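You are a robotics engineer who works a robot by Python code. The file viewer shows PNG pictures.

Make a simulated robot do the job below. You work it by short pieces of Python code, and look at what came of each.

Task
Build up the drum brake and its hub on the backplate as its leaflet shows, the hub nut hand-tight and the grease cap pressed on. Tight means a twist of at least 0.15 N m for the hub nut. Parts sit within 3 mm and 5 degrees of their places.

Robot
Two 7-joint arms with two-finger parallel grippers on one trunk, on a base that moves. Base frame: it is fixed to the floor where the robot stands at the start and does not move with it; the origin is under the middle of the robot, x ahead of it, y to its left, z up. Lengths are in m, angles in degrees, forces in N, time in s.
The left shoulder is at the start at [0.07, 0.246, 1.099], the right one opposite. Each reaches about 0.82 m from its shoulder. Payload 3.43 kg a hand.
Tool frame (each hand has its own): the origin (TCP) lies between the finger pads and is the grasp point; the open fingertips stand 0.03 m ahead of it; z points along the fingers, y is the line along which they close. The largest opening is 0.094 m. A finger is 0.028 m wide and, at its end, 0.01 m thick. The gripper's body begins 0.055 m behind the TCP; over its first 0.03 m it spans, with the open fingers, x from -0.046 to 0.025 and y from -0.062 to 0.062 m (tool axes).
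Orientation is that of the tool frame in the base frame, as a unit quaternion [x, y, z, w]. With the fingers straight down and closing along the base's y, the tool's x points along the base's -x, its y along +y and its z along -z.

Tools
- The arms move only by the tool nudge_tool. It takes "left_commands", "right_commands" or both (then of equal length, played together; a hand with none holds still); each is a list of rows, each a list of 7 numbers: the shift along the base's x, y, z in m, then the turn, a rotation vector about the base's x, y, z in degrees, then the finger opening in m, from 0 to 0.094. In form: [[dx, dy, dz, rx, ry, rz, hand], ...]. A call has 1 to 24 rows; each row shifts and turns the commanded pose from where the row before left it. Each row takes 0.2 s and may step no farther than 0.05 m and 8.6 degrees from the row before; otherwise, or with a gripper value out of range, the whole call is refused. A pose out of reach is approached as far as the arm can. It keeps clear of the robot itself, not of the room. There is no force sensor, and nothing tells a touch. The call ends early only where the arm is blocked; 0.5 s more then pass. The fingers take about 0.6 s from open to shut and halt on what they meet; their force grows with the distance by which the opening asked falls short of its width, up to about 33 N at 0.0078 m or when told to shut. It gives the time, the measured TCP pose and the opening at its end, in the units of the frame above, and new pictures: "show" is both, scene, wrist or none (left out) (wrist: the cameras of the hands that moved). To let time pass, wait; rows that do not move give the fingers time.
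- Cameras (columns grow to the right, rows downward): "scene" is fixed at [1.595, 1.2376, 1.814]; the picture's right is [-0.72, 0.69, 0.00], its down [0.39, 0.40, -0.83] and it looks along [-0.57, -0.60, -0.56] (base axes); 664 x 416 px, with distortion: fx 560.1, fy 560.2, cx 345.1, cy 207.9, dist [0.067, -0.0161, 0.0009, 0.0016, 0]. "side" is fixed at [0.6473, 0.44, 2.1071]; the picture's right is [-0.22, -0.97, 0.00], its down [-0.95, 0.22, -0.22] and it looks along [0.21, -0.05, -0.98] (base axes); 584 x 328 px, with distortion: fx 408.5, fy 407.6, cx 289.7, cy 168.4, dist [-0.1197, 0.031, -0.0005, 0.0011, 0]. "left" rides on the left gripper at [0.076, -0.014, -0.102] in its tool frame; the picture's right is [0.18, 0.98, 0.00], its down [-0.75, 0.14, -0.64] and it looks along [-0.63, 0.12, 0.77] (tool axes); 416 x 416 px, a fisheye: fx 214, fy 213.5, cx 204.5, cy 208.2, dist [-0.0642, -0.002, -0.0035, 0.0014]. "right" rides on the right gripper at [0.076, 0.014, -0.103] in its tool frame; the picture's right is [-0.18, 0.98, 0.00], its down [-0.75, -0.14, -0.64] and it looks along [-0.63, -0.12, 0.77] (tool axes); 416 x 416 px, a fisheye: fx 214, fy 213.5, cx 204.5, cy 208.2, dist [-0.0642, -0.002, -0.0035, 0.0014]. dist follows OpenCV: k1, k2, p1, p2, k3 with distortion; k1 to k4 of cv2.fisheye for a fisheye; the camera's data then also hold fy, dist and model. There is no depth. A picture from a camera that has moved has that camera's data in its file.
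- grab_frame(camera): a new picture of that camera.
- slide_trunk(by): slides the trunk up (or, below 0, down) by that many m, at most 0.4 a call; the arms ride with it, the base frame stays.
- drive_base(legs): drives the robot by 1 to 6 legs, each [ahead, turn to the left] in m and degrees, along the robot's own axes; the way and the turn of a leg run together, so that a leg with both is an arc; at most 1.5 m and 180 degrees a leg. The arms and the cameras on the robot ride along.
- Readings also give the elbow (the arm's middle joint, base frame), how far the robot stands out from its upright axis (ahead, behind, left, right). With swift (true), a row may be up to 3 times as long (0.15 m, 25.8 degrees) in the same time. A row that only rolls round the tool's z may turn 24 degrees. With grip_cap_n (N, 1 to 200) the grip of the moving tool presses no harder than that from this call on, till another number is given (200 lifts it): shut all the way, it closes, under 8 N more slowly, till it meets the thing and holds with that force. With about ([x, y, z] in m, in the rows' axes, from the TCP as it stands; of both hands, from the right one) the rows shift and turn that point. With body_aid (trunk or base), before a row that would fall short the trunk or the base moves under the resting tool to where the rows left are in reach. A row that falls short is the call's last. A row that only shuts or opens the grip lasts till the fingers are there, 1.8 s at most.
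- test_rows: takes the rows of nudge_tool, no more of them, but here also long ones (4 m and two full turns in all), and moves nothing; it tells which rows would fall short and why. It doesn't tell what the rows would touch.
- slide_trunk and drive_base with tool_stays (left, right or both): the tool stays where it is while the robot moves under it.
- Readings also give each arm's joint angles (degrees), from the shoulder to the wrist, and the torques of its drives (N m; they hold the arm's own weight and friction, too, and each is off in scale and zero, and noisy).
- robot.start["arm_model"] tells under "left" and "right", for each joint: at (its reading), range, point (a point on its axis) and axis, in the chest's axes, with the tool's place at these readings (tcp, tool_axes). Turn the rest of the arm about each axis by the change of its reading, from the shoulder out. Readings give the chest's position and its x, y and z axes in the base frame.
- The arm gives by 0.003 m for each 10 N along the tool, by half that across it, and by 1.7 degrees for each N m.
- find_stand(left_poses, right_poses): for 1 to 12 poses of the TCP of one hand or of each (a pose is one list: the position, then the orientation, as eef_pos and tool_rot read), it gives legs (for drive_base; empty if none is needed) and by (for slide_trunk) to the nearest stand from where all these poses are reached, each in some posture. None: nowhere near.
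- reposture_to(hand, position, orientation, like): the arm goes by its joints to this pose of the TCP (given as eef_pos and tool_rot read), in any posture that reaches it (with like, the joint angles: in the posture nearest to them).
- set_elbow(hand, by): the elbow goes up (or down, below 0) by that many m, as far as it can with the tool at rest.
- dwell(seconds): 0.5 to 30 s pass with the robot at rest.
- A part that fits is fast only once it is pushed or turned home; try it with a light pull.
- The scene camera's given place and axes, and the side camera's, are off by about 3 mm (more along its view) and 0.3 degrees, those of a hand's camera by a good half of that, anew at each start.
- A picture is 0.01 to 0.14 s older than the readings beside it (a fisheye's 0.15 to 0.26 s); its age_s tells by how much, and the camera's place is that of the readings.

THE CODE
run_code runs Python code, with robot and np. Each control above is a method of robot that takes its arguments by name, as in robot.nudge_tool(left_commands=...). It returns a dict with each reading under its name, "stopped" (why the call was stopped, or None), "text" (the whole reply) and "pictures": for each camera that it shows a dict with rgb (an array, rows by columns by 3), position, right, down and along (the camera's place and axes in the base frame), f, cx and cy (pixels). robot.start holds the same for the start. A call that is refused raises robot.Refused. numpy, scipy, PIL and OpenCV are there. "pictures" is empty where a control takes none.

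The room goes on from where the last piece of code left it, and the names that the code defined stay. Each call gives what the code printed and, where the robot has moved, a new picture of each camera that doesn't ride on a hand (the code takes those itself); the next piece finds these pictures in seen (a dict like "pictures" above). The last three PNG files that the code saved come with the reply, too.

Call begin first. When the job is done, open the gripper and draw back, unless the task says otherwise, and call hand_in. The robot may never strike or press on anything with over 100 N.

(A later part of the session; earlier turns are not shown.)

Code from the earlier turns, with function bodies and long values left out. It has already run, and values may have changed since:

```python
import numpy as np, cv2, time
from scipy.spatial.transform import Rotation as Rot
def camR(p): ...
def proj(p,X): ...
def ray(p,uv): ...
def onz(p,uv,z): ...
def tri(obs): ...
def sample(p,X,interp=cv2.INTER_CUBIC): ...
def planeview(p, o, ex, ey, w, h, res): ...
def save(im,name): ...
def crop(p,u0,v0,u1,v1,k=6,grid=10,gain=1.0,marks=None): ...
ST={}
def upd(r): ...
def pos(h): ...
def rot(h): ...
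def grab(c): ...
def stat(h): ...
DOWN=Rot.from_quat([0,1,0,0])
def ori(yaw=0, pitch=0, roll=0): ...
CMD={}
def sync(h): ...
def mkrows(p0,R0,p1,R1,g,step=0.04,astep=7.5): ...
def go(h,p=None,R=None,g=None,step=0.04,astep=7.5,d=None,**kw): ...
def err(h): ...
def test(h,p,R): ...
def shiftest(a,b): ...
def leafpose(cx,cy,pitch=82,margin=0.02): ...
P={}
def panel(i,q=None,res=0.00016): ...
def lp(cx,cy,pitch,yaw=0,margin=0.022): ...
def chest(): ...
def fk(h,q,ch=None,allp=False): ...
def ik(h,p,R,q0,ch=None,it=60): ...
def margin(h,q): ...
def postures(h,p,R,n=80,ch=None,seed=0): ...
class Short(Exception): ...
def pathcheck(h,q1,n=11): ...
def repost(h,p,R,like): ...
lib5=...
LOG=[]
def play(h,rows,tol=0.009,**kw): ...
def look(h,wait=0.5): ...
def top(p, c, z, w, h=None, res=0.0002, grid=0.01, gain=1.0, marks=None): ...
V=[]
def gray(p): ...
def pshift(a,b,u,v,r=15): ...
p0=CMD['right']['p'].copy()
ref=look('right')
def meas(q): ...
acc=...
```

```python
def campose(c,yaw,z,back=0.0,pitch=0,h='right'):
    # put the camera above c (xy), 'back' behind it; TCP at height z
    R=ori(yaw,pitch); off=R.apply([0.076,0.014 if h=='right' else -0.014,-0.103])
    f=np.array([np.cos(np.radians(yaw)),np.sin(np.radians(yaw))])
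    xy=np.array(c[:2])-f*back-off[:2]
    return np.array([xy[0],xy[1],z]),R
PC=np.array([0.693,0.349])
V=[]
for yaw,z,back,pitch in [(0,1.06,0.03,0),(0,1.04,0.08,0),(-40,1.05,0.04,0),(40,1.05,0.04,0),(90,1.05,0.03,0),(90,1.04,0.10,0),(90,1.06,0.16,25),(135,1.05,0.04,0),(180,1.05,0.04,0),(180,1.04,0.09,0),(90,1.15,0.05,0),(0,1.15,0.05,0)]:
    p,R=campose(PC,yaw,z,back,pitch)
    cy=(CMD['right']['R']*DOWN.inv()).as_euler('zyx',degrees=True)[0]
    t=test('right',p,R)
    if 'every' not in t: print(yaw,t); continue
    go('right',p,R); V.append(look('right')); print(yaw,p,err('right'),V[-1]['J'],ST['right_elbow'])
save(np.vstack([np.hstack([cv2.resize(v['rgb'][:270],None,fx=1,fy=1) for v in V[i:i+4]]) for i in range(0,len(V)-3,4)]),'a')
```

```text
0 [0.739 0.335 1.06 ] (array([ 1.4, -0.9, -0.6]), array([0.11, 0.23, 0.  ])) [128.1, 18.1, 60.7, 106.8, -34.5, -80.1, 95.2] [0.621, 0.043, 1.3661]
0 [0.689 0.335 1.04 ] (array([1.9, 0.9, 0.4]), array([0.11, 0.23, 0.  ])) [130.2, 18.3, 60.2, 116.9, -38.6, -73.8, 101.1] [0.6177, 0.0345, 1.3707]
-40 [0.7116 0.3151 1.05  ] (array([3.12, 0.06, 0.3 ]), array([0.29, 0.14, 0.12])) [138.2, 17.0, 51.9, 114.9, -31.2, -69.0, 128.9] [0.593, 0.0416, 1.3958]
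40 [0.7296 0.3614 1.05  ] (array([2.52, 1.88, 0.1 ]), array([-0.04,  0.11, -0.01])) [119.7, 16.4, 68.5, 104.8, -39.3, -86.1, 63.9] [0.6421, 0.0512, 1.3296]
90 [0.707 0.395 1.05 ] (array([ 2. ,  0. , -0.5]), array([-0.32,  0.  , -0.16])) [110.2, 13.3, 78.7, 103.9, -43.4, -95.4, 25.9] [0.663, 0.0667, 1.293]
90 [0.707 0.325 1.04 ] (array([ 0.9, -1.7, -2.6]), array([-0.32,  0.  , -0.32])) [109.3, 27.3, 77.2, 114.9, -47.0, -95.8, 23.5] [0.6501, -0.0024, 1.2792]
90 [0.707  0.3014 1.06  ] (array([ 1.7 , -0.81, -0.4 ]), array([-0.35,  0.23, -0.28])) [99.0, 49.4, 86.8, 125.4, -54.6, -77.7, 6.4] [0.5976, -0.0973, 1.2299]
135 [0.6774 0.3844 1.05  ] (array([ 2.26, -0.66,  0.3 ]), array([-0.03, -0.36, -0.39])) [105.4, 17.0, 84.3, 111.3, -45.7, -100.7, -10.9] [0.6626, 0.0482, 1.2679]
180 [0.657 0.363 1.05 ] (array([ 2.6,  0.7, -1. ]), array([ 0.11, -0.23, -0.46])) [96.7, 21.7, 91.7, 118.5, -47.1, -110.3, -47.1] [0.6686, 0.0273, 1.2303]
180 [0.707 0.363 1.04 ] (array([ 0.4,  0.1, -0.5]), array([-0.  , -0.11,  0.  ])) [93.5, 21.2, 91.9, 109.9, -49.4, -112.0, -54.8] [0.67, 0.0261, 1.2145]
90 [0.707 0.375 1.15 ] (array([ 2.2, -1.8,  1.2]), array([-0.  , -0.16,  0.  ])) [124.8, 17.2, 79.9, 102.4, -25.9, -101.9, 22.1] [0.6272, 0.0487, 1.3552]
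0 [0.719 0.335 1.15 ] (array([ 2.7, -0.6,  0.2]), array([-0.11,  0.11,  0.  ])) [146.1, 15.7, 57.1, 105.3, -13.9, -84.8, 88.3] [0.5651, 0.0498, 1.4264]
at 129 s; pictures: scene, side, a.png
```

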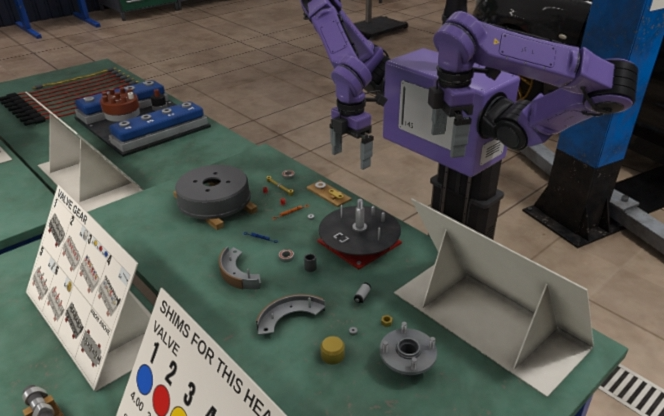

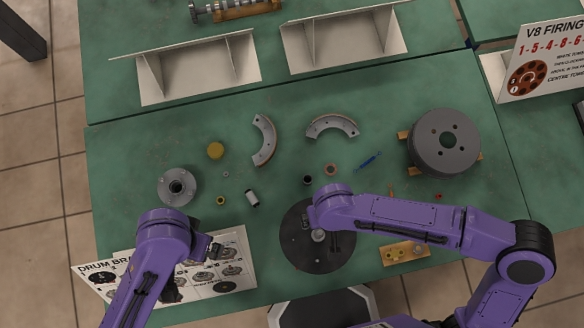

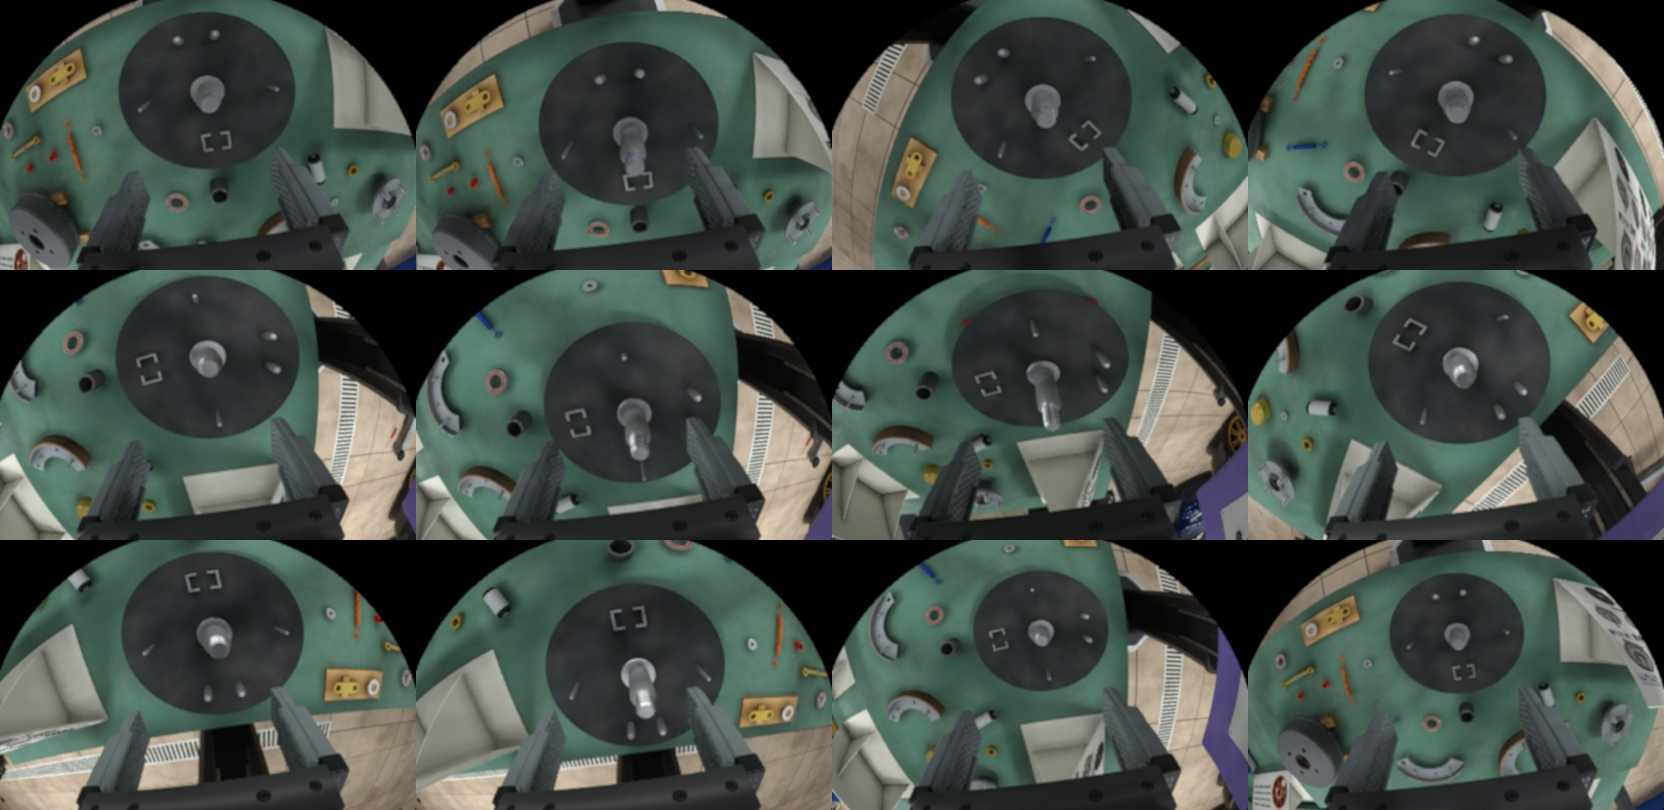

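```python
lib6 = r'''
from scipy.optimize import least_squares
from scipy.ndimage import map_coordinates, gaussian_filter1d, gaussian_filter
import pickle
HE={}   # nominal: (Rct: cam->tool matrix, t)
COR={'left':np.zeros(6),'right':np.zeros(6)}
def sethe(h,views):
    Rs=Rot.from_matrix([Rot.from_quat(v['q']).as_matrix().T@camR(v).T for v in views]).mean()
    t=np.mean([Rot.from_quat(v['q']).inv().apply(np.array(v['position'])-v['tcp']) for v in views],0)
    HE[h]=(Rs.as_matrix(),t)
def toolpose(v,dp=None):
    Rt=camR(v).T@HE[v['hand']][0].T; p=np.array(v['tcp'],float)
    if dp is None: dp=v.get('dp')
    if dp is not None:
        Rt=Rot.from_rotvec(dp[3:]).as_matrix()@Rt; p=p+dp[:3]
    return p,Rt
def cam(v,dp=None,cor=None):
    if 'hand' not in v or v.get('done'): return v
    h=v['hand']; cor=COR[h] if cor is None else cor
    p,Rt=toolpose(v,dp)
    Rc=Rt@Rot.from_rotvec(cor[3:]).as_matrix()@HE[h][0]
    w=dict(v); w['position']=p+Rt@(HE[h][1]+cor[:3]); w['right'],w['down'],w['along']=Rc.T; w['done']=True; w['tp']=p; w['tR']=Rt
    return w
def tcam(v,cor=None):
    # camera in tool frame
    h=v['hand']; cor=COR[h] if cor is None else cor
    Rc=Rot.from_rotvec(cor[3:]).as_matrix()@HE[h][0]
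    w=dict(v); w['position']=HE[h][1]+cor[:3]; w['right'],w['down'],w['along']=Rc.T; w['done']=True
    return w
def circ(c,r,n=90,a0=0,a1=360):
    a=np.radians(np.linspace(a0,a1,n,endpoint=False))
    return np.asarray(c,float)+r*np.stack([np.cos(a),np.sin(a),0*a],-1)
def freemask(h,fingers=True):
    m=np.zeros((416,416),np.uint8); cv2.circle(m,(204,208),205,1,-1)
    if h=='right':
        cv2.fillPoly(m,[np.array([(70,245),(345,218),(416,416),(0,416)])],0)
        if fingers:
            cv2.fillPoly(m,[np.array([(128,166),(143,166),(154,197),(143,250),(78,250),(104,194)])],0)
            cv2.fillPoly(m,[np.array([(267,143),(283,143),(308,164),(352,215),(290,235),(267,180)])],0)
    else:
        cv2.fillPoly(m,[np.array([(64,215),(338,243),(416,416),(0,416)])],0)
        if fingers:
            cv2.fillPoly(m,[np.array([(128,143),(146,143),(143,180),(125,232),(62,215),(100,164)])],0)
            cv2.fillPoly(m,[np.array([(267,166),(282,166),(307,194),(335,250),(268,250),(257,197)])],0)
    return m
def lin(v): return (v['rgb']/255.0)
def edges(img,uv,nrm,w=4,pol=0,minmag=0.015,mask=None):
    # subpixel edge along normals; img 2D float. returns points, ok, magnitude
    s=np.arange(-w,w+0.01,0.25)
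    Pp=uv[:,None,:]+s[None,:,None]*nrm[:,None,:]
    I=map_coordinates(img,[Pp[...,1],Pp[...,0]],order=3,mode='nearest')
    G=gaussian_filter1d(I,2.0,axis=1,order=1,mode='nearest')*4
    G=G*pol if pol else np.abs(G)
    k=G.argmax(1); ok=(k>1)&(k<len(s)-2); k=np.clip(k,1,len(s)-2); i=np.arange(len(uv))
    a,b,c=G[i,k-1],G[i,k],G[i,k+1]; off=0.5*(a-c)/np.minimum(a-2*b+c,-1e-9)
    pts=uv+(s[k]+off*0.25)[:,None]*nrm; ok&=b>minmag
    if mask is not None:
        ii=np.clip(np.round(pts).astype(int),0,[mask.shape[1]-1,mask.shape[0]-1]); ok&=mask[ii[:,1],ii[:,0]]>0
    return pts,ok,b
def circedges(c_,C,r,img,n=90,w=4,pol=0,mask=None,a0=0,a1=360,minmag=0.015):
    X=circ(C,r,n,a0,a1); uv=proj(c_,X); uo=proj(c_,circ(C,r*1.01,n,a0,a1))
    da=0.5; t=proj(c_,circ(C,r,n,a0+da,a1+da))-uv; nr=np.stack([t[:,1],-t[:,0]],-1); nr/=np.linalg.norm(nr,axis=1)[:,None]
    nr*=np.sign(((uo-uv)*nr).sum(1))[:,None]
    pts,ok,b=edges(img,uv,nr,w,pol,minmag,mask)
    return pts[ok]
def circres(c_,pts,C,r):
    # residual in px (approx)
    X=onz(c_,pts,C[2]); d=X[:,:2]-np.asarray(C[:2]); n=np.linalg.norm(d,axis=1)
    Y=X.copy(); Y[:,:2]=np.asarray(C[:2])+d/n[:,None]*r
    T=np.c_[-d[:,1]/n,d[:,0]/n,0*n]*1e-4
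    u=proj(c_,Y); t=proj(c_,Y+T)-u; t/=np.linalg.norm(t,axis=1)[:,None]
    e=pts-u
    return e[:,0]*t[:,1]-e[:,1]*t[:,0]
def patch(c_,X,w,res=0.0004,h=None):
    return planeview(c_,X,[0,-1,0],[-1,0,0],w,h or w,res)
def visible(c_,X,w,mask):
    uv=proj(c_,circ(X,w/2,16)); ii=np.round(uv).astype(int)
    if (ii<0).any() or (ii>415).any(): return False
    return mask[ii[:,1],ii[:,0]].all()
def match(c_,X,T,w,res=0.0004,srch=0.006):
    m=int(round(srch/res)); n=T.shape[0]
    B=patch(c_,X,(n+2*m)*res,res).astype(np.float32)
    B=B/B.mean((0,1))
    Tn=(T/T.mean((0,1))).astype(np.float32)
    S=cv2.matchTemplate(B,Tn,cv2.TM_CCOEFF_NORMED); i,j=np.unravel_index(S.argmax(),S.shape)
    if i in(0,S.shape[0]-1) or j in(0,S.shape[1]-1): return None,0
    f=lambda a,b,c:0.5*(a-c)/(a-2*b+c)
    di=i+f(S[i-1,j],S[i,j],S[i+1,j])-m; dj=j+f(S[i,j-1],S[i,j],S[i,j+1])-m
    return proj(c_,np.asarray(X)+[-di*res,-dj*res,0]),S[i,j]
'''
open('lib6.py','w').write(lib6); exec(lib6)
sethe('right',V); sethe('left',list(P.values())); print(HE)
MR=freemask('right')
# initial plate circle
C=np.array([0.692,0.349,0.895]); rr=0.115
for it in range(3):
    E=[circedges(cam(v),C,rr,lin(v)[...,1],120,6 if it<2 else 3,1,MR) for v in V]
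    f=lambda x:np.concatenate([circres(cam(v),e,x[:3],x[3]) for v,e in zip(V,E)])
    s=least_squares(f,np.r_[C,rr],loss='soft_l1',f_scale=0.5,x_scale=1e-3); C=s.x[:3];rr=s.x[3]; print(s.x,np.std(s.fun),[len(e) for e in E])
print(onz(cam(V[0]),[(97,131),(176,202),(352,170),(53,156),(30,167),(34,94),(216,141),(8,131)],0.85))
save(top(cam(V[0]),(0.75,0.3),0.85,0.8,0.45,0.0006,0.05),'a')
```

```text
{'right': (array([[-0.1842, -0.7529, -0.6318],
       [ 0.9829, -0.1407, -0.1188],
       [ 0.0006, -0.6429,  0.7659]]), array([ 0.0761,  0.0138, -0.1027])), 'left': (array([[ 0.184 , -0.7543, -0.6302],
       [ 0.9829,  0.1411,  0.1181],
       [-0.0002, -0.6412,  0.7674]]), array([ 0.0768, -0.0141, -0.1034]))}
[0.6975 0.3452 0.9014 0.1124] 0.7586886471251545 [116, 101, 115, 113, 118, 101, 119, 114, 114, 106, 120, 120]
[0.6976 0.3451 0.9017 0.1122] 0.7532489892569375 [116, 99, 114, 113, 118, 101, 120, 115, 114, 107, 120, 120]
[0.6976 0.3451 0.9019 0.1121] 0.6614036930279902 [116, 99, 114, 113, 118, 101, 111, 115, 114, 107, 120, 120]
[[ 0.7226  0.1555  0.85  ]
 [ 0.8962  0.2507  0.85  ]
 [ 0.8774  0.6159  0.85  ]
 [ 0.7327  0.0314  0.85  ]
 [ 0.7297 -0.0606  0.85  ]
 [ 0.5877  0.0391  0.85  ]
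 [ 0.7902  0.3431  0.85  ]
 [ 0.6146 -0.0928  0.85  ]]
at 129 s; pictures: a.png
```

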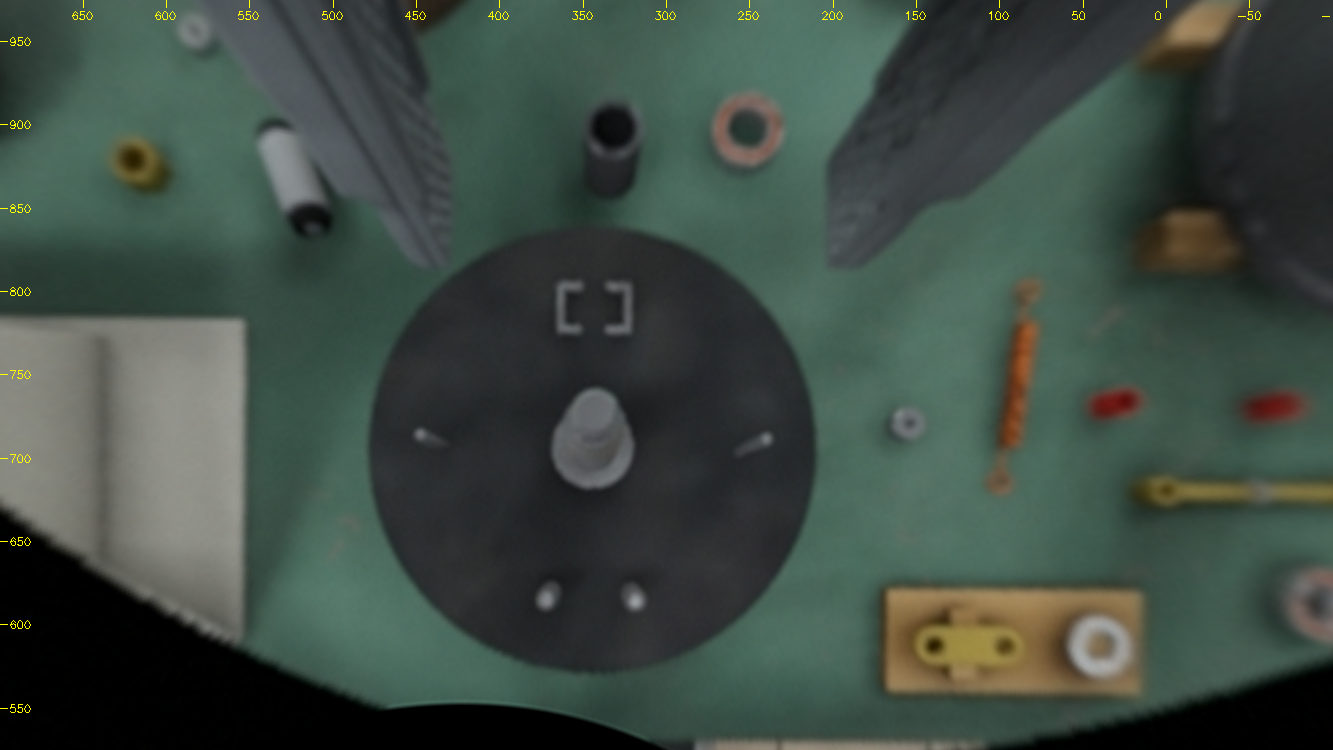

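```python
def yawof(R):
    f=-R.apply([1,0,0]); return np.degrees(np.arctan2(f[1],f[0]))
def hop(h,p,R,zs=1.04,g=None,check=True):
    c=CMD[h]
    if c['p'][2]<zs-0.002: go(h,[c['p'][0],c['p'][1],zs])
    go(h,[p[0],p[1],max(zs,p[2])],R,g)
    if p[2]<zs: go(h,p,R)
W=[]
for c,yaw,z,back in [((0.59,0.09),0,0.93,0.015),((0.65,-0.06),0,0.93,0.02),((0.735,0.10),0,0.93,0.02),((0.735,0.0),40,0.98,0.02),((0.89,0.14),30,0.93,0.02),((0.88,0.29),30,0.95,0.02),((0.88,0.29),90,0.95,0.02),((0.66,0.03),90,0.97,0.06)]:
    p,R=campose(c,yaw,z,back)
    t=test('right',p,R)
    if 'every' not in t: print(c,yaw,t); continue
    hop('right',p,R,1.0 if CMD['right']['p'][2]<1.0 and c[0]!=0.66 else 1.05); W.append(look('right')); print(yaw,p,err('right')[0],W[-1]['J'])
save(np.vstack([np.hstack([v['rgb'][:270] for v in W[i:i+4]]) for i in range(0,len(W)-3,4)]),'a')
```

```text
0 [0.651 0.076 0.93 ] [ 1.2 -2.5 -2.1] [139.6, 78.1, 22.7, 139.5, -73.6, -84.7, 81.5]
0 [ 0.706 -0.074  0.93 ] [-0.7  1.8  1.8] [151.0, 102.4, 19.9, 118.4, -70.9, -105.2, 56.7]
0 [0.791 0.086 0.93 ] [ 3.2 -0.6  0.4] [122.8, 49.6, 36.9, 109.3, -58.0, -69.3, 65.1]
40 [0.7869 0.0253 0.98  ] [ 2.7  -3.47 -0.5 ] [129.2, 63.6, 39.3, 109.5, -54.1, -84.5, 21.0]
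30 [0.9455 0.1559 0.93  ] [ 4.1  -4.68 -0.8 ] [102.7, 21.8, 50.5, 61.8, -38.8, -79.0, 22.1]
30 [0.9355 0.3059 0.95  ] [ 1.3  -2.98  0.7 ] [102.1, 3.0, 52.9, 53.8, -33.2, -82.9, 34.5]
90 [0.894 0.346 0.95 ] [1.4 1.2 0.2] [99.4, 5.0, 63.9, 63.8, -45.0, -85.8, -11.6]
90 [0.674 0.046 0.97 ] [ 3.9  1.1 -0.2] [128.0, 85.6, 43.6, 135.0, -63.9, -98.8, -11.2]
at 164 s; pictures: scene, side, a.png
```

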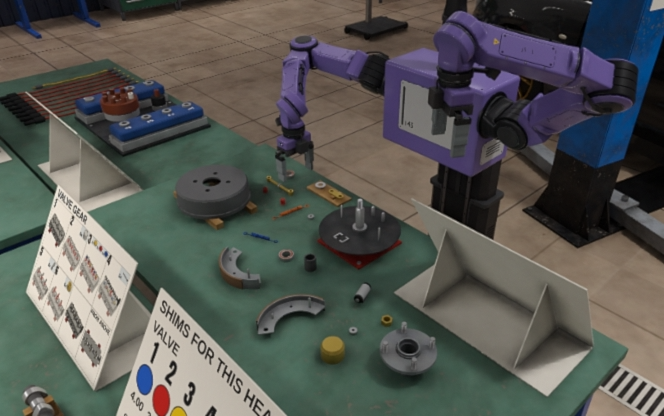

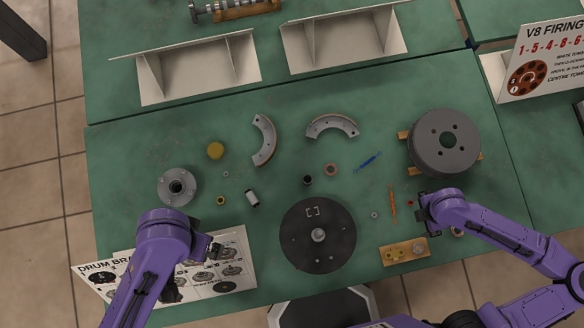

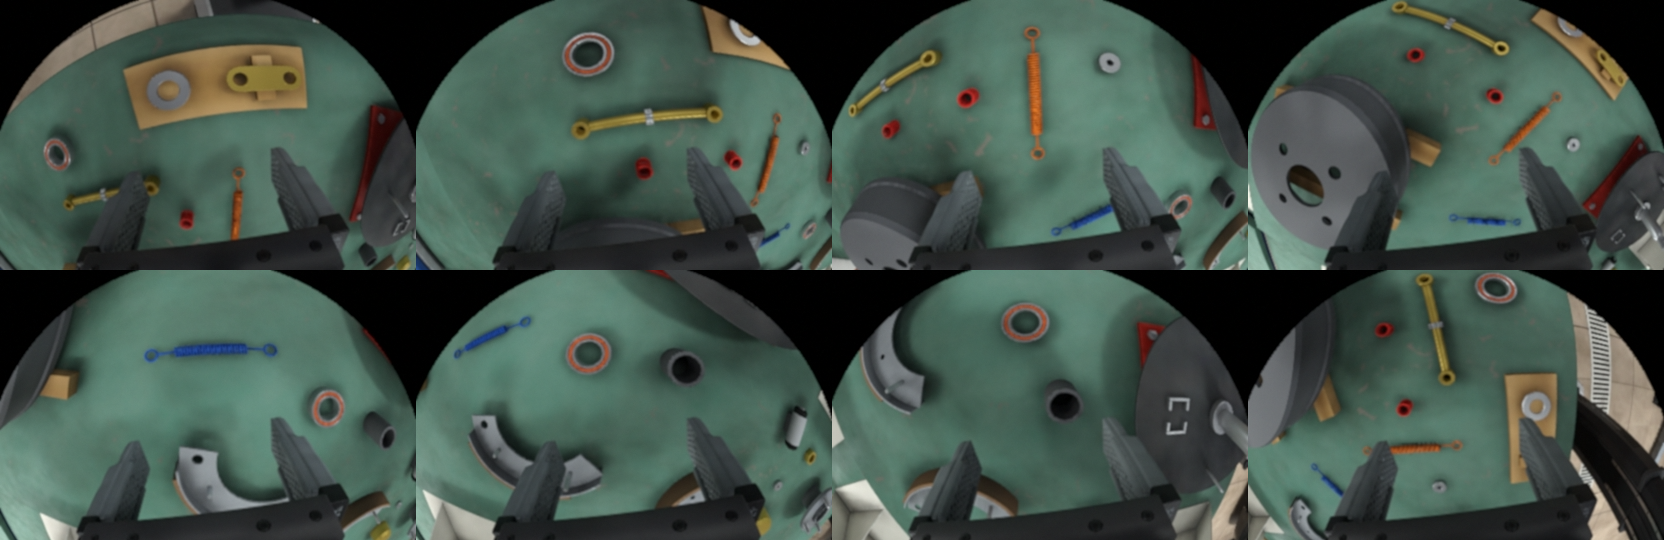

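```python
ALL=V+W
def feat(name,v,uv,z,w):
    X=onz(cam(v),uv,z); return dict(name=name,X=X,w=w,ref=v)
F=[feat('cupR',W[2],(277,62),0.85,0.026),feat('bear1',W[5],(172,83),0.853,0.05),feat('bear2',W[1],(172,53),0.853,0.048),
   feat('washer',W[0],(168,90),0.86,0.04),feat('anchor',W[0],(264,78),0.868,0.05),feat('pocket',W[6],(346,145),0.904,0.046),
   feat('blue1',W[4],(152,85),0.85,0.024),feat('blue2',W[4],(270,80),0.85,0.024),feat('or1',W[2],(200,33),0.85,0.024),feat('or2',W[2],(206,154),0.85,0.024),
   feat('bar1',W[1],(165,130),0.853,0.026),feat('bar2',W[1],(298,114),0.853,0.026),feat('barM',W[1],(233,117),0.853,0.024)]
F[5]=feat('pocket',V[0],(216,141),0.904,0.046)
def observe(F,views,srch=0.007,thr=0.8,res=0.0004):
    O=[]
    for k,f in enumerate(F):
        n=int(round(f['w']/res)); T=patch(cam(f['ref']),f['X'] if 'uv' not in f else onz(cam(f['ref']),f['uv'],f['X'][2]),n*res,res)
        if 'uv' not in f: f['uv']=proj(cam(f['ref']),f['X'])
        for i,v in enumerate(views):
            c_=cam(v)
            if not visible(c_,f['X'],f['w'],freemask(v['hand'])): continue
            d=f['X']-c_['position']
            if -d[2]/np.linalg.norm(d)<0.7: continue
            uv,s=match(c_,f['X'],T,f['w'],res,srch)
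            if uv is not None and s>thr: O.append((i,k,uv,s))
    return O
def ba(F,views,O,C,rr,hands=('right',),sp=0.0006,sr=0.001,fixF=False):
    E=[]
    for v in views:
        c_=cam(v); e=circedges(c_,C,rr,lin(v)[...,1],60,3,1,freemask(v['hand'])) if np.linalg.norm(c_['position'][:2]-C[:2])<rr*0.95 else np.zeros((0,2))
        E.append(e)
    nv=len(views);nf=len(F);nh=len(hands)
    x0=np.r_[np.concatenate([COR[h] for h in hands]),C,rr,np.concatenate([f['X'] for f in F]),np.concatenate([v.get('dp',np.zeros(6)) for v in views])]
    byv=[[o for o in O if o[0]==i] for i in range(nv)]
    def fun(x):
        cors={h:x[6*j:6*j+6] for j,h in enumerate(hands)}; b=6*nh; X=x[b+4:b+4+3*nf].reshape(-1,3); D=x[b+4+3*nf:].reshape(-1,6); r=[]
        for i,v in enumerate(views):
            c_=cam(v,D[i],cors.get(v['hand']))
            if byv[i]: r.append(((proj(c_,X[[o[1] for o in byv[i]]])-np.array([o[2] for o in byv[i]]))/0.25).ravel())
            if len(E[i]): r.append(circres(c_,E[i],x[b:b+3],x[b+3])/0.5)
        r.append((D/np.array([sp]*3+[sr]*3)).ravel()); r.append((x[:b].reshape(-1,6)/np.array([0.002]*3+[0.004]*3)).ravel())
        return np.concatenate(r)
    s=least_squares(fun,x0,loss='soft_l1',f_scale=1.5,x_scale=1e-3,max_nfev=15); x=s.x; b=6*nh
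    for j,h in enumerate(hands): COR[h]=x[6*j:6*j+6]
    for k,f in enumerate(F): f['X']=x[b+4+3*k:b+7+3*k]
    for i,v in enumerate(views): v['dp']=x[b+4+3*nf+6*i:b+10+3*nf+6*i]
    cov=np.linalg.pinv(s.jac.T@s.jac); sd_=np.sqrt(np.diag(cov))
    print('cor',x[:b]*1000,'sd',sd_[:b]*1000,'C',x[b:b+4],sd_[b:b+4]*1000,'rms',np.std(s.fun),len(O))
    return x[b:b+3],x[b+3]
for it in range(3):
    O=observe(F,ALL); C,rr=ba(F,ALL,O,C,rr)
for k,f in enumerate(F): print(f['name'],f['X'],sum(o[1]==k for o in O))
for v in ALL: print(np.round(v['dp']*1000,1),np.round((v['tcp']+v['dp'][:3]-v['cp'])*1000,1))
print(np.std([proj(cam(ALL[o[0]]),F[o[1]]['X'])-o[2] for o in O]))
```

```text
cor [ 1.0652 -0.2247  1.8239 -0.3415  0.3662 -1.0088] sd [0.4516 0.4554 1.6267 1.43   1.4045 1.3925] C [0.6977 0.3451 0.8967 0.1135] [0.2463 0.2339 1.7052 0.2964] rms 0.4146188461544666 45
cor [ 1.6751 -0.2411  0.2178 -0.8967 -1.2753  0.4762] sd [0.4495 0.4337 1.4287 1.3555 1.4418 1.2664] C [0.6976 0.345  0.8984 0.1135] [0.2388 0.2281 1.5246 0.2957] rms 0.4053531012371118 47
cor [ 1.6675 -0.244   0.2134 -0.8865 -1.2508  0.4077] sd [0.4507 0.4339 1.4286 1.3564 1.4476 1.266 ] C [0.6976 0.345  0.8984 0.1135] [0.2388 0.2281 1.5247 0.296 ] rms 0.4051496567791011 47
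cupR [0.7187 0.1577 0.8576] 3
bear1 [0.8885 0.255  0.861 ] 5
bear2 [ 0.6112 -0.0828  0.8514] 1
washer [0.5947 0.0479 0.8201] 1
anchor [0.5985 0.148  0.7992] 1
pocket [0.7675 0.344  0.904 ] 12
blue1 [0.9056 0.0882 0.8512] 2
blue2 [0.8668 0.1797 0.8501] 6
or1 [0.6851 0.1008 0.8519] 6
or2 [0.8003 0.0843 0.8512] 2
bar1 [ 0.6859 -0.1092  0.8358] 1
bar2 [0.679  0.0135 0.8632] 2
barM [ 0.6783 -0.0443  0.8597] 5
[0.  0.1 0.5 0.  0.1 0.4] [ 1.4 -0.8 -0.1]
[-0.2  0.1 -0.7  0.   0.1  0. ] [ 1.7  1.  -0.3]
[-0.1  0.1  0.2  0.3  0.2  0.4] [3.  0.2 0.5]
[-0.4 -1.7 -0.1 -0.4  0.3 -0.1] [ 2.1  0.2 -0. ]
[ 0.5  0.2 -0.2  0.2 -0.2  0.1] [ 2.5  0.2 -0.7]
[ 1.1  1.2  0.8  0.2 -0.5 -0. ] [ 2.  -0.5 -1.8]
[ 0.4  0.   0.1  0.  -0.2 -0. ] [ 2.1 -0.8 -0.3]
[ 0.6  0.3 -0.5  0.3 -0.3  0. ] [ 2.9 -0.4 -0.2]
[-1.3 -1.2  0.1 -0.5  0.4 -0.3] [ 1.3 -0.5 -0.9]
[ 0.4 -0.2 -0.5 -0.1 -0.1  0.1] [ 0.8 -0.1 -1. ]
[-0.8  0.6  0.   0.3  0.4 -0. ] [ 1.4 -1.2  1.2]
[ 0.3  0.1  0.5  0.5 -0.3  0. ] [ 3.  -0.5  0.7]
[ 0.5  0.7  0.3  0.1 -0.1  0. ] [ 1.7 -1.8 -1.8]
[ 0.1 -0.4 -0.4 -0.4 -0.   0.3] [-0.6  1.4  1.4]
[-1.1 -0.1 -0.5  0.   0.  -0.6] [ 2.1 -0.7 -0.1]
[ 0.3 -0.1  0.6 -0.  -0.  -0.6] [ 3.  -3.5  0.1]
[-0.2 -0.1 -0.2 -0.   0.   0. ] [ 3.9 -4.8 -1. ]
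[-0.4  0.1  0.1  0.   0.1 -0.2] [ 0.9 -2.8  0.8]
[-0.4 -0.2 -0.4 -0.   0.  -0.2] [ 1.   1.  -0.2]
[ 0.1 -0.4  0.2 -0.1 -0.   0.7] [4.  0.7 0. ]
0.12528722409254706
at 164 s; pictures: none, as the robot has not moved
```

```python
PC=C.copy(); PR=rr
go('right',[0.68,0.10,1.08])
U=[]
for p,yaw,pit in [((0.70,0.33,1.045),90,45),((0.705,0.33,1.035),90,70),((0.64,0.33,1.03),90,70),((0.70,0.34,1.035),60,70),((0.72,0.33,1.035),115,65)]:
    R=ori(yaw,pit); t=test('right',p,R)
    if 'every' not in t: print(p,yaw,t); continue
    go('right',p,R); U.append(look('right')); print(err('right')[0],U[-1]['J'],ST['right_elbow'])
save(np.vstack([crop(v,80,0,330,130,5,20,1.3) for v in U[1:3]]),'a')
```

```text
[0.6 2.2 2.4] [108.2, 52.6, 68.1, 129.0, -55.2, -41.3, -17.6] [0.5799, -0.1072, 1.2521]
[3.8 0.  1.4] [78.3, 62.3, 84.1, 126.8, -33.7, -29.7, -61.8] [0.546, -0.1367, 1.1648]
[1.9 0.9 0.8] [81.0, 68.0, 76.4, 139.1, -43.9, -21.2, -59.2] [0.5229, -0.1498, 1.1727]
[2.6 0.  2.3] [128.7, 38.8, 31.9, 143.7, -44.9, 39.8, -54.8] [0.5913, -0.0626, 1.3272]
[ 2.2 -0.8 -0.4] [75.6, 49.5, 93.1, 107.7, -19.6, -68.0, -60.6] [0.5931, -0.0951, 1.1489]
at 177 s; pictures: scene, side, a.png
```

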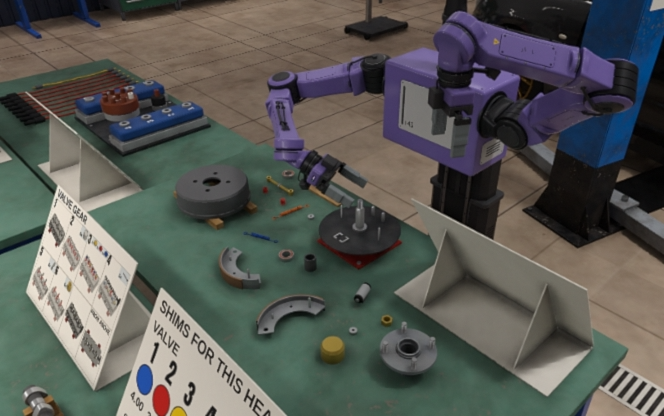

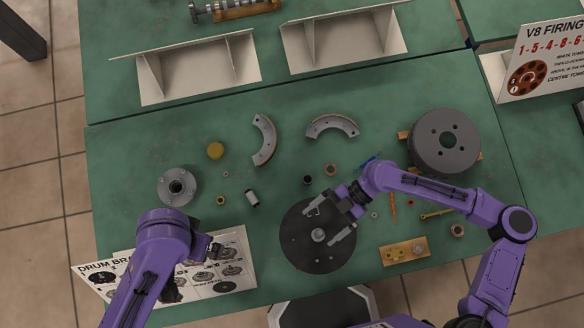

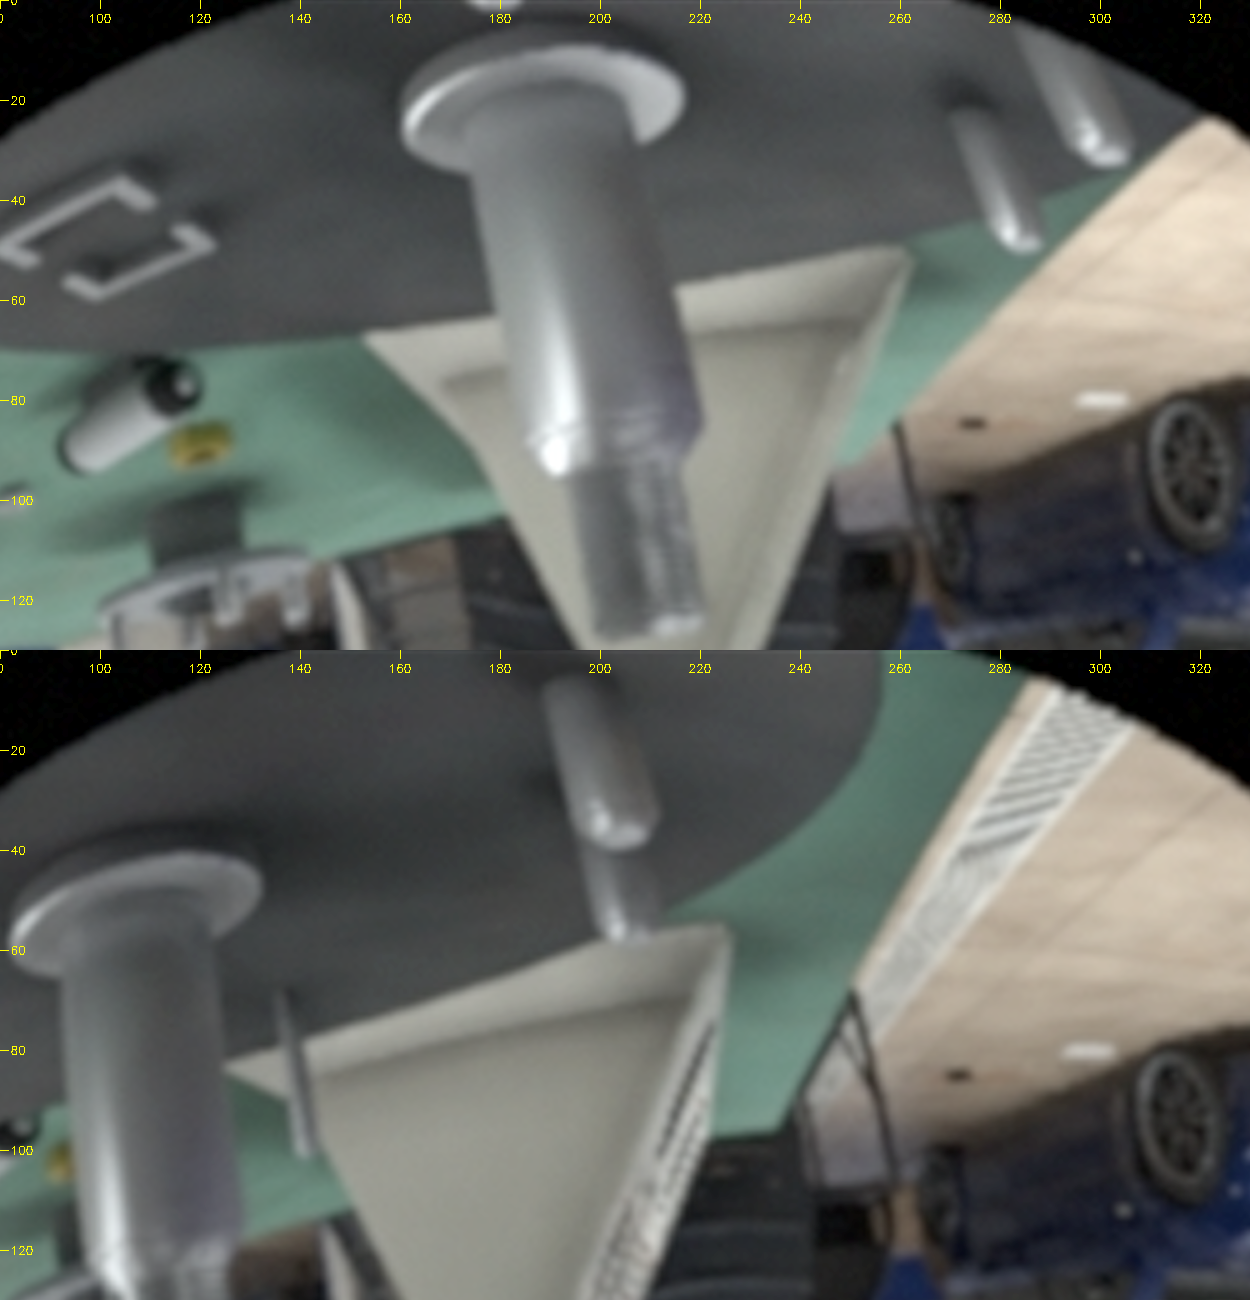

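```python
lib7=r'''
def rimedges(v,C=None,rr=None,n=72,w=3):
    C=PC if C is None else C; rr=PR if rr is None else rr
    c_=cam(v); e=circedges(c_,C,rr,lin(v)[...,1],n,w,1,freemask(v['hand']),minmag=0.02)
    if len(e)==0: return e
    X=onz(c_,e,C[2]); nout=X[:,:2]-C[:2]; nout/=np.linalg.norm(nout,axis=1)[:,None]
    return e[((c_['position'][:2]-X[:,:2])*nout).sum(1)<-0.003]
def side(v,X,w,z0,z1,res=0.0002,gain=1.3,marks=None,grid=0.01,ex=None):
    c_=cam(v); X=np.asarray(X,float)
    if ex is None:
        d=X[:2]-c_['position'][:2]; d/=np.linalg.norm(d); ex=np.array([d[1],-d[0],0])
    ex=np.asarray(ex,float)
    im=planeview(c_,[X[0],X[1],(z0+z1)/2],ex,[0,0,-1],w,z1-z0,res)
    im=np.ascontiguousarray((255*(im/255.)**(1/gain)).astype(np.uint8)); H,W=im.shape[:2]
    f=lambda a,z:(int(round(a/res+(W-1)/2)),int(round(((z0+z1)/2-z)/res+(H-1)/2)))
    for z in np.arange(np.ceil(z0/grid),z1/grid)*grid:
        vv=f(0,z)[1]; cv2.line(im,(0,vv),(7,vv),(255,255,0),1); cv2.putText(im,'%d'%round(z*1000),(9,vv+4),0,0.36,(255,255,0),1); cv2.line(im,(W-7,vv),(W,vv),(255,255,0),1)
    for a in np.arange(np.ceil(-w/2/0.005),w/2/0.005)*0.005:
        u=f(a,0)[0]; L=12 if abs(a)<1e-9 else 5; cv2.line(im,(u,0),(u,L),(255,255,0),1); cv2.line(im,(u,H-L),(u,H),(255,255,0),1)
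    if marks is not None:
        for m in marks: cv2.drawMarker(im,f(m[0],m[1]),(255,0,255),cv2.MARKER_CROSS,7,1)
    return im
def hst(ims):
    H=max(i.shape[0] for i in ims)
    return np.hstack([np.pad(i,((0,H-i.shape[0]),(0,3),(0,0))) for i in ims])
def vst(ims):
    W=max(i.shape[1] for i in ims)
    return np.vstack([np.pad(i,((0,3),(0,W-i.shape[1]),(0,0))) for i in ims])
'''
open('lib7.py','w').write(lib7); exec(lib7)
import inspect
def ba(F,views,O,C,rr,hands=('right',),sp=0.0006,sr=0.0007):
    E=[rimedges(v,C,rr) for v in views]
    nv=len(views);nf=len(F);nh=len(hands)
    x0=np.r_[np.concatenate([COR[h] for h in hands]),C,rr,np.concatenate([f['X'] for f in F]),np.concatenate([v.get('dp',np.zeros(6)) for v in views])]
    byv=[[o for o in O if o[0]==i] for i in range(nv)]
    def fun(x):
        cors={h:x[6*j:6*j+6] for j,h in enumerate(hands)}; b=6*nh; X=x[b+4:b+4+3*nf].reshape(-1,3); D=x[b+4+3*nf:].reshape(-1,6); r=[]
        for i,v in enumerate(views):
            c_=cam(v,D[i],cors.get(v['hand']))
            if byv[i]: r.append(((proj(c_,X[[o[1] for o in byv[i]]])-np.array([o[2] for o in byv[i]]))/0.25).ravel())
            if len(E[i]): r.append(circres(c_,E[i],x[b:b+3],x[b+3])/0.5)
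        r.append((D/np.array([sp]*3+[sr]*3)).ravel()); r.append((x[:b].reshape(-1,6)/np.array([0.002]*3+[0.004]*3)).ravel())
        r.append(((X-x0[b+4:b+4+3*nf].reshape(-1,3))/0.05).ravel())
        return np.concatenate(r)
    s=least_squares(fun,x0,loss='soft_l1',f_scale=1.5,x_scale=1e-3,max_nfev=12); x=s.x; b=6*nh
    for j,h in enumerate(hands): COR[h]=x[6*j:6*j+6]
    for k,f in enumerate(F): f['X']=x[b+4+3*k:b+7+3*k]
    for i,v in enumerate(views): v['dp']=x[b+4+3*nf+6*i:b+10+3*nf+6*i]
    cov=np.linalg.pinv(s.jac.T@s.jac); sd_=np.sqrt(np.diag(cov))
    print('cor',x[:b]*1000,'sd',sd_[:b]*1000,'C',x[b:b+4],sd_[b:b+4]*1000,'rms',np.std(s.fun),len(O))
    return x[b:b+3],x[b+3]
def observe(F,views,srch=0.007,thr=0.75,res=0.0004,cmin=0.55):
    O=[]
    for k,f in enumerate(F):
        if 'uv' not in f: f['uv']=proj(cam(f['ref']),f['X'])
        f['X']=onz(cam(f['ref']),f['uv'],f['X'][2])
        n=int(round(f['w']/res)); T=patch(cam(f['ref']),f['X'],n*res,res)
        for i,v in enumerate(views):
            c_=cam(v)
            if not visible(c_,f['X'],f['w']*0.8,freemask(v['hand'])): continue
            d=f['X']-c_['position']
            if -d[2]/np.linalg.norm(d)<f.get('cmin',cmin): continue
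            uv,s=match(c_,f['X'],T,f['w'],res,srch)
            if uv is not None and s>thr: O.append((i,k,uv,s))
    return O
for k,z in [(2,0.860),(3,0.866),(4,0.874),(10,0.860),(11,0.860)]: F[k]['X'][2]=z
F[5]['cmin']=0.35
ALL=V+W+U
for it in range(2):
    O=observe(F,ALL); PC,PR=ba(F,ALL,O,PC,PR)
for k,f in enumerate(F): print(f['name'],f['X'],sum(o[1]==k for o in O))
print([np.round(v['dp']*1000,1) for v in U],np.std([proj(cam(ALL[o[0]]),F[o[1]]['X'])-o[2] for o in O]))
save(hst([side(v,PC,0.05,0.89,1.0,0.00015) for v in U]),'a')
```

```text
cor [ 1.9409  0.0811 -0.5431  0.1459 -1.5999  1.2869] sd [0.3302 0.3032 0.4643 0.8697 1.007  0.8502] C [0.6976 0.3448 0.8993 0.1136] [0.2053 0.2087 0.4605 0.1837] rms 0.5062088832829081 69
cor [ 1.9904  0.0084 -0.3827 -0.0627 -1.6684  1.5038] sd [0.3297 0.3007 0.4571 0.8604 1.007  0.8396] C [0.6976 0.3448 0.8992 0.1136] [0.2054 0.2099 0.4622 0.1831] rms 0.568205661716913 70
cupR [0.7184 0.1575 0.8584] 6
bear1 [0.8882 0.2547 0.8623] 10
bear2 [ 0.6122 -0.0812  0.8613] 2
washer [0.5899 0.0562 0.866 ] 1
anchor [0.5911 0.1302 0.868 ] 2
pocket [0.7677 0.3437 0.9046] 17
blue1 [0.9053 0.0879 0.8515] 4
blue2 [0.8666 0.1795 0.8511] 6
or1 [0.6849 0.1006 0.8524] 8
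or2 [0.8    0.084  0.8521] 2
bar1 [ 0.6781 -0.1022  0.8627] 3
bar2 [0.6786 0.0132 0.8646] 2
barM [ 0.6779 -0.0443  0.8614] 7
[array([ 0.7,  0.2, -0.8,  0. , -0.1, -0. ]), array([-1. ,  0.5, -0.5,  0.1,  0. ,  0. ]), array([ 0.4,  0.1, -0.6,  0. ,  0.1,  0. ]), array([-0.5,  0.4, -0.6,  0.1,  0.1,  0. ]), array([-0. , -0.2,  0.4, -0.3, -0. ,  0.1])] 0.15160572221409954
at 177 s; pictures: a.png
```

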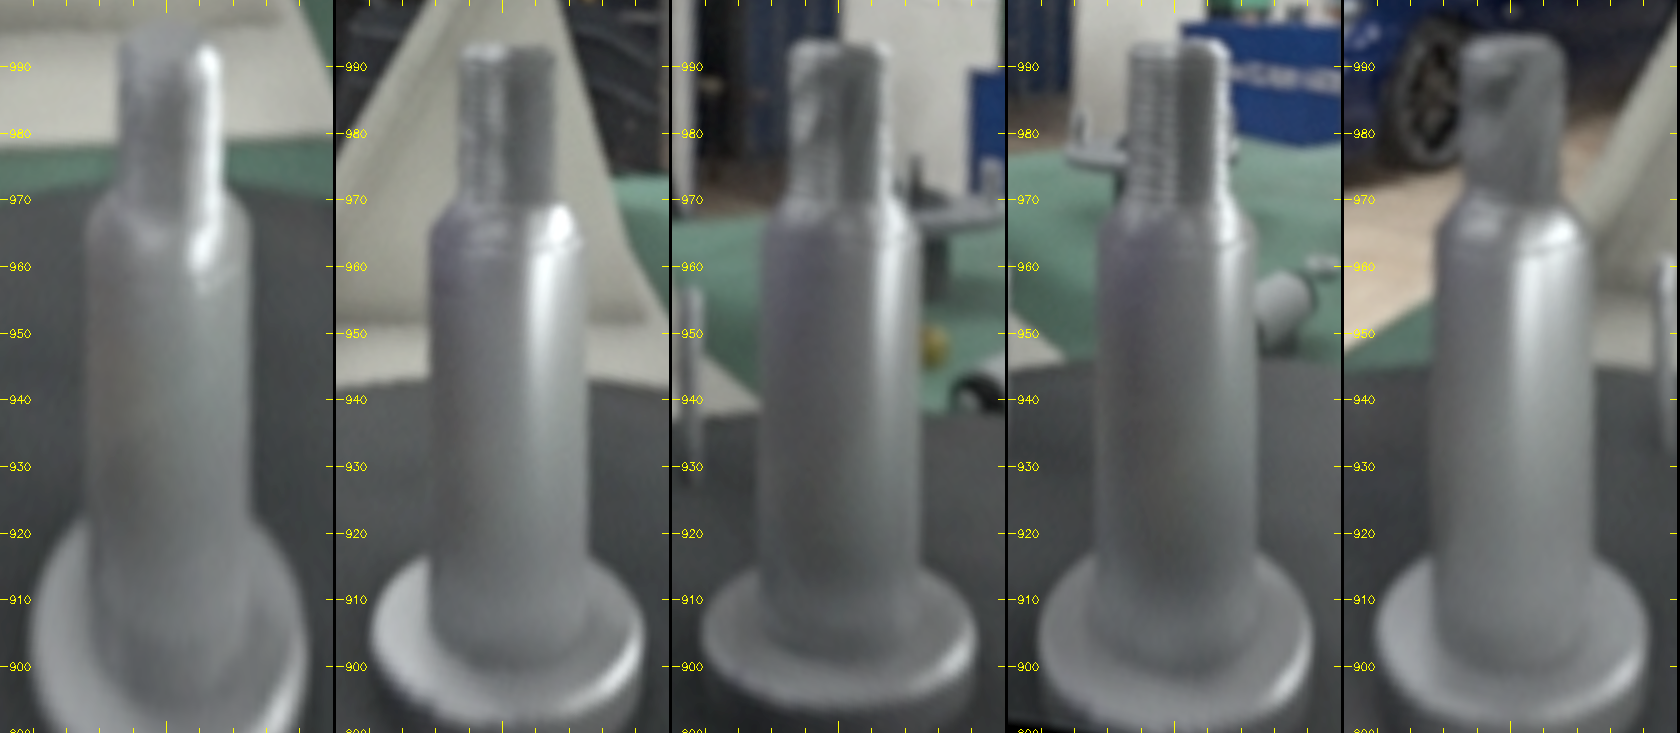

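```python
lib8=r'''
def fitcirc(views,C,r,pol,chan=None,w=3,n=60,its=3,fixz=False,sel=None,minmag=0.02,mask=True,fixr=False,verbose=True):
    C=np.array(C,float)
    for it in range(its):
        E=[];cs=[]
        for v in views:
            c_=cam(v); img=lin(v).mean(2) if chan is None else chan(lin(v))
            e=circedges(c_,C,r,img,n,w,pol,freemask(v['hand'],mask) if 'hand' in v else None,minmag=minmag)
            if sel is not None and len(e):
                X=onz(c_,e,C[2]); no=X[:,:2]-C[:2]; no/=np.linalg.norm(no,axis=1)[:,None]
                d=c_['position']-X; d/=np.linalg.norm(d,axis=1)[:,None]
                k=(d[:,:2]*no).sum(1)
                e=e[k<0.05] if sel=='far' else e[k>-0.05]
            if len(e)>3: E.append(e);cs.append(c_)
        z0=C[2]; r0=r
        f=lambda x:np.concatenate([circres(c_,e,[x[0],x[1],z0 if fixz else x[2]],r0 if fixr else x[3]) for c_,e in zip(cs,E)])
        s=least_squares(f,np.r_[C,r],loss='cauchy',f_scale=0.4,x_scale=1e-3); C=s.x[:3].copy(); r=r0 if fixr else s.x[3]
        if fixz: C[2]=z0
    if verbose: print('circle',np.round(C*1000,2),'r',round(r*1000,2),'mad',round(float(np.median(np.abs(s.fun))),2),[len(e) for e in E])
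    return C,r
'''
open('lib8.py','w').write(lib8); exec(lib8)
fitcirc(V+U,[0.698,0.345,0.9045],0.02,-1,sel='far')
def tipuv(v,X,rad=5):
    uv=proj(cam(v),X); return uv
# rough pin tips from manual picks in V[0], V[4], V[8]
picks={'hdR':[(0,(142,109)),(4,(194.5,28)),(8,(286,93))],'hdL':[(0,(277,89)),(4,(219,153)),(8,(145,114))],'anR':[(0,(177,41)),(4,(273,67)),(8,(241,154))],'anL':[(0,(214.5,34.5)),(4,(276,100)),(8,(208,157))]}
PIN={}
for k,o in picks.items():
    PIN[k],e=tri([(cam(V[i]),uv) for i,uv in o]); print(k,PIN[k],e)
rows=[]
for k in PIN:
    rows.append(hst([side(v,PIN[k],0.02,0.89,0.945,0.00015) for v in [V[1],V[5],V[6],V[9],U[0],U[1],U[2],U[3],U[4]]]))
save(vst(rows),'a')
```

```text
circle [697.88 344.89 906.94] r 20.37 mad 0.15 [47, 25, 34, 39, 57, 23, 22, 42, 44, 26, 47, 41, 22, 23, 21, 20, 22]
hdR [0.6969 0.2737 0.9434] [array([-0.5,  0.5]), array([-0.2, -0.6]), array([-1.4,  0.3])]
hdL [0.6986 0.4177 0.9421] [array([-1. , -0.1]), array([0.5, 0.8]), array([-0.3, -0.4])]
anR [0.6289 0.327  0.9376] [array([ 0.2, -0.4]), array([-0.6,  0.2]), array([0.5, 0.2])]
anL [0.6283 0.3653 0.9316] [array([ 0.2, -0.1]), array([-0.5, -0.4]), array([-0.2,  0.4])]
at 177 s; pictures: a.png
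```

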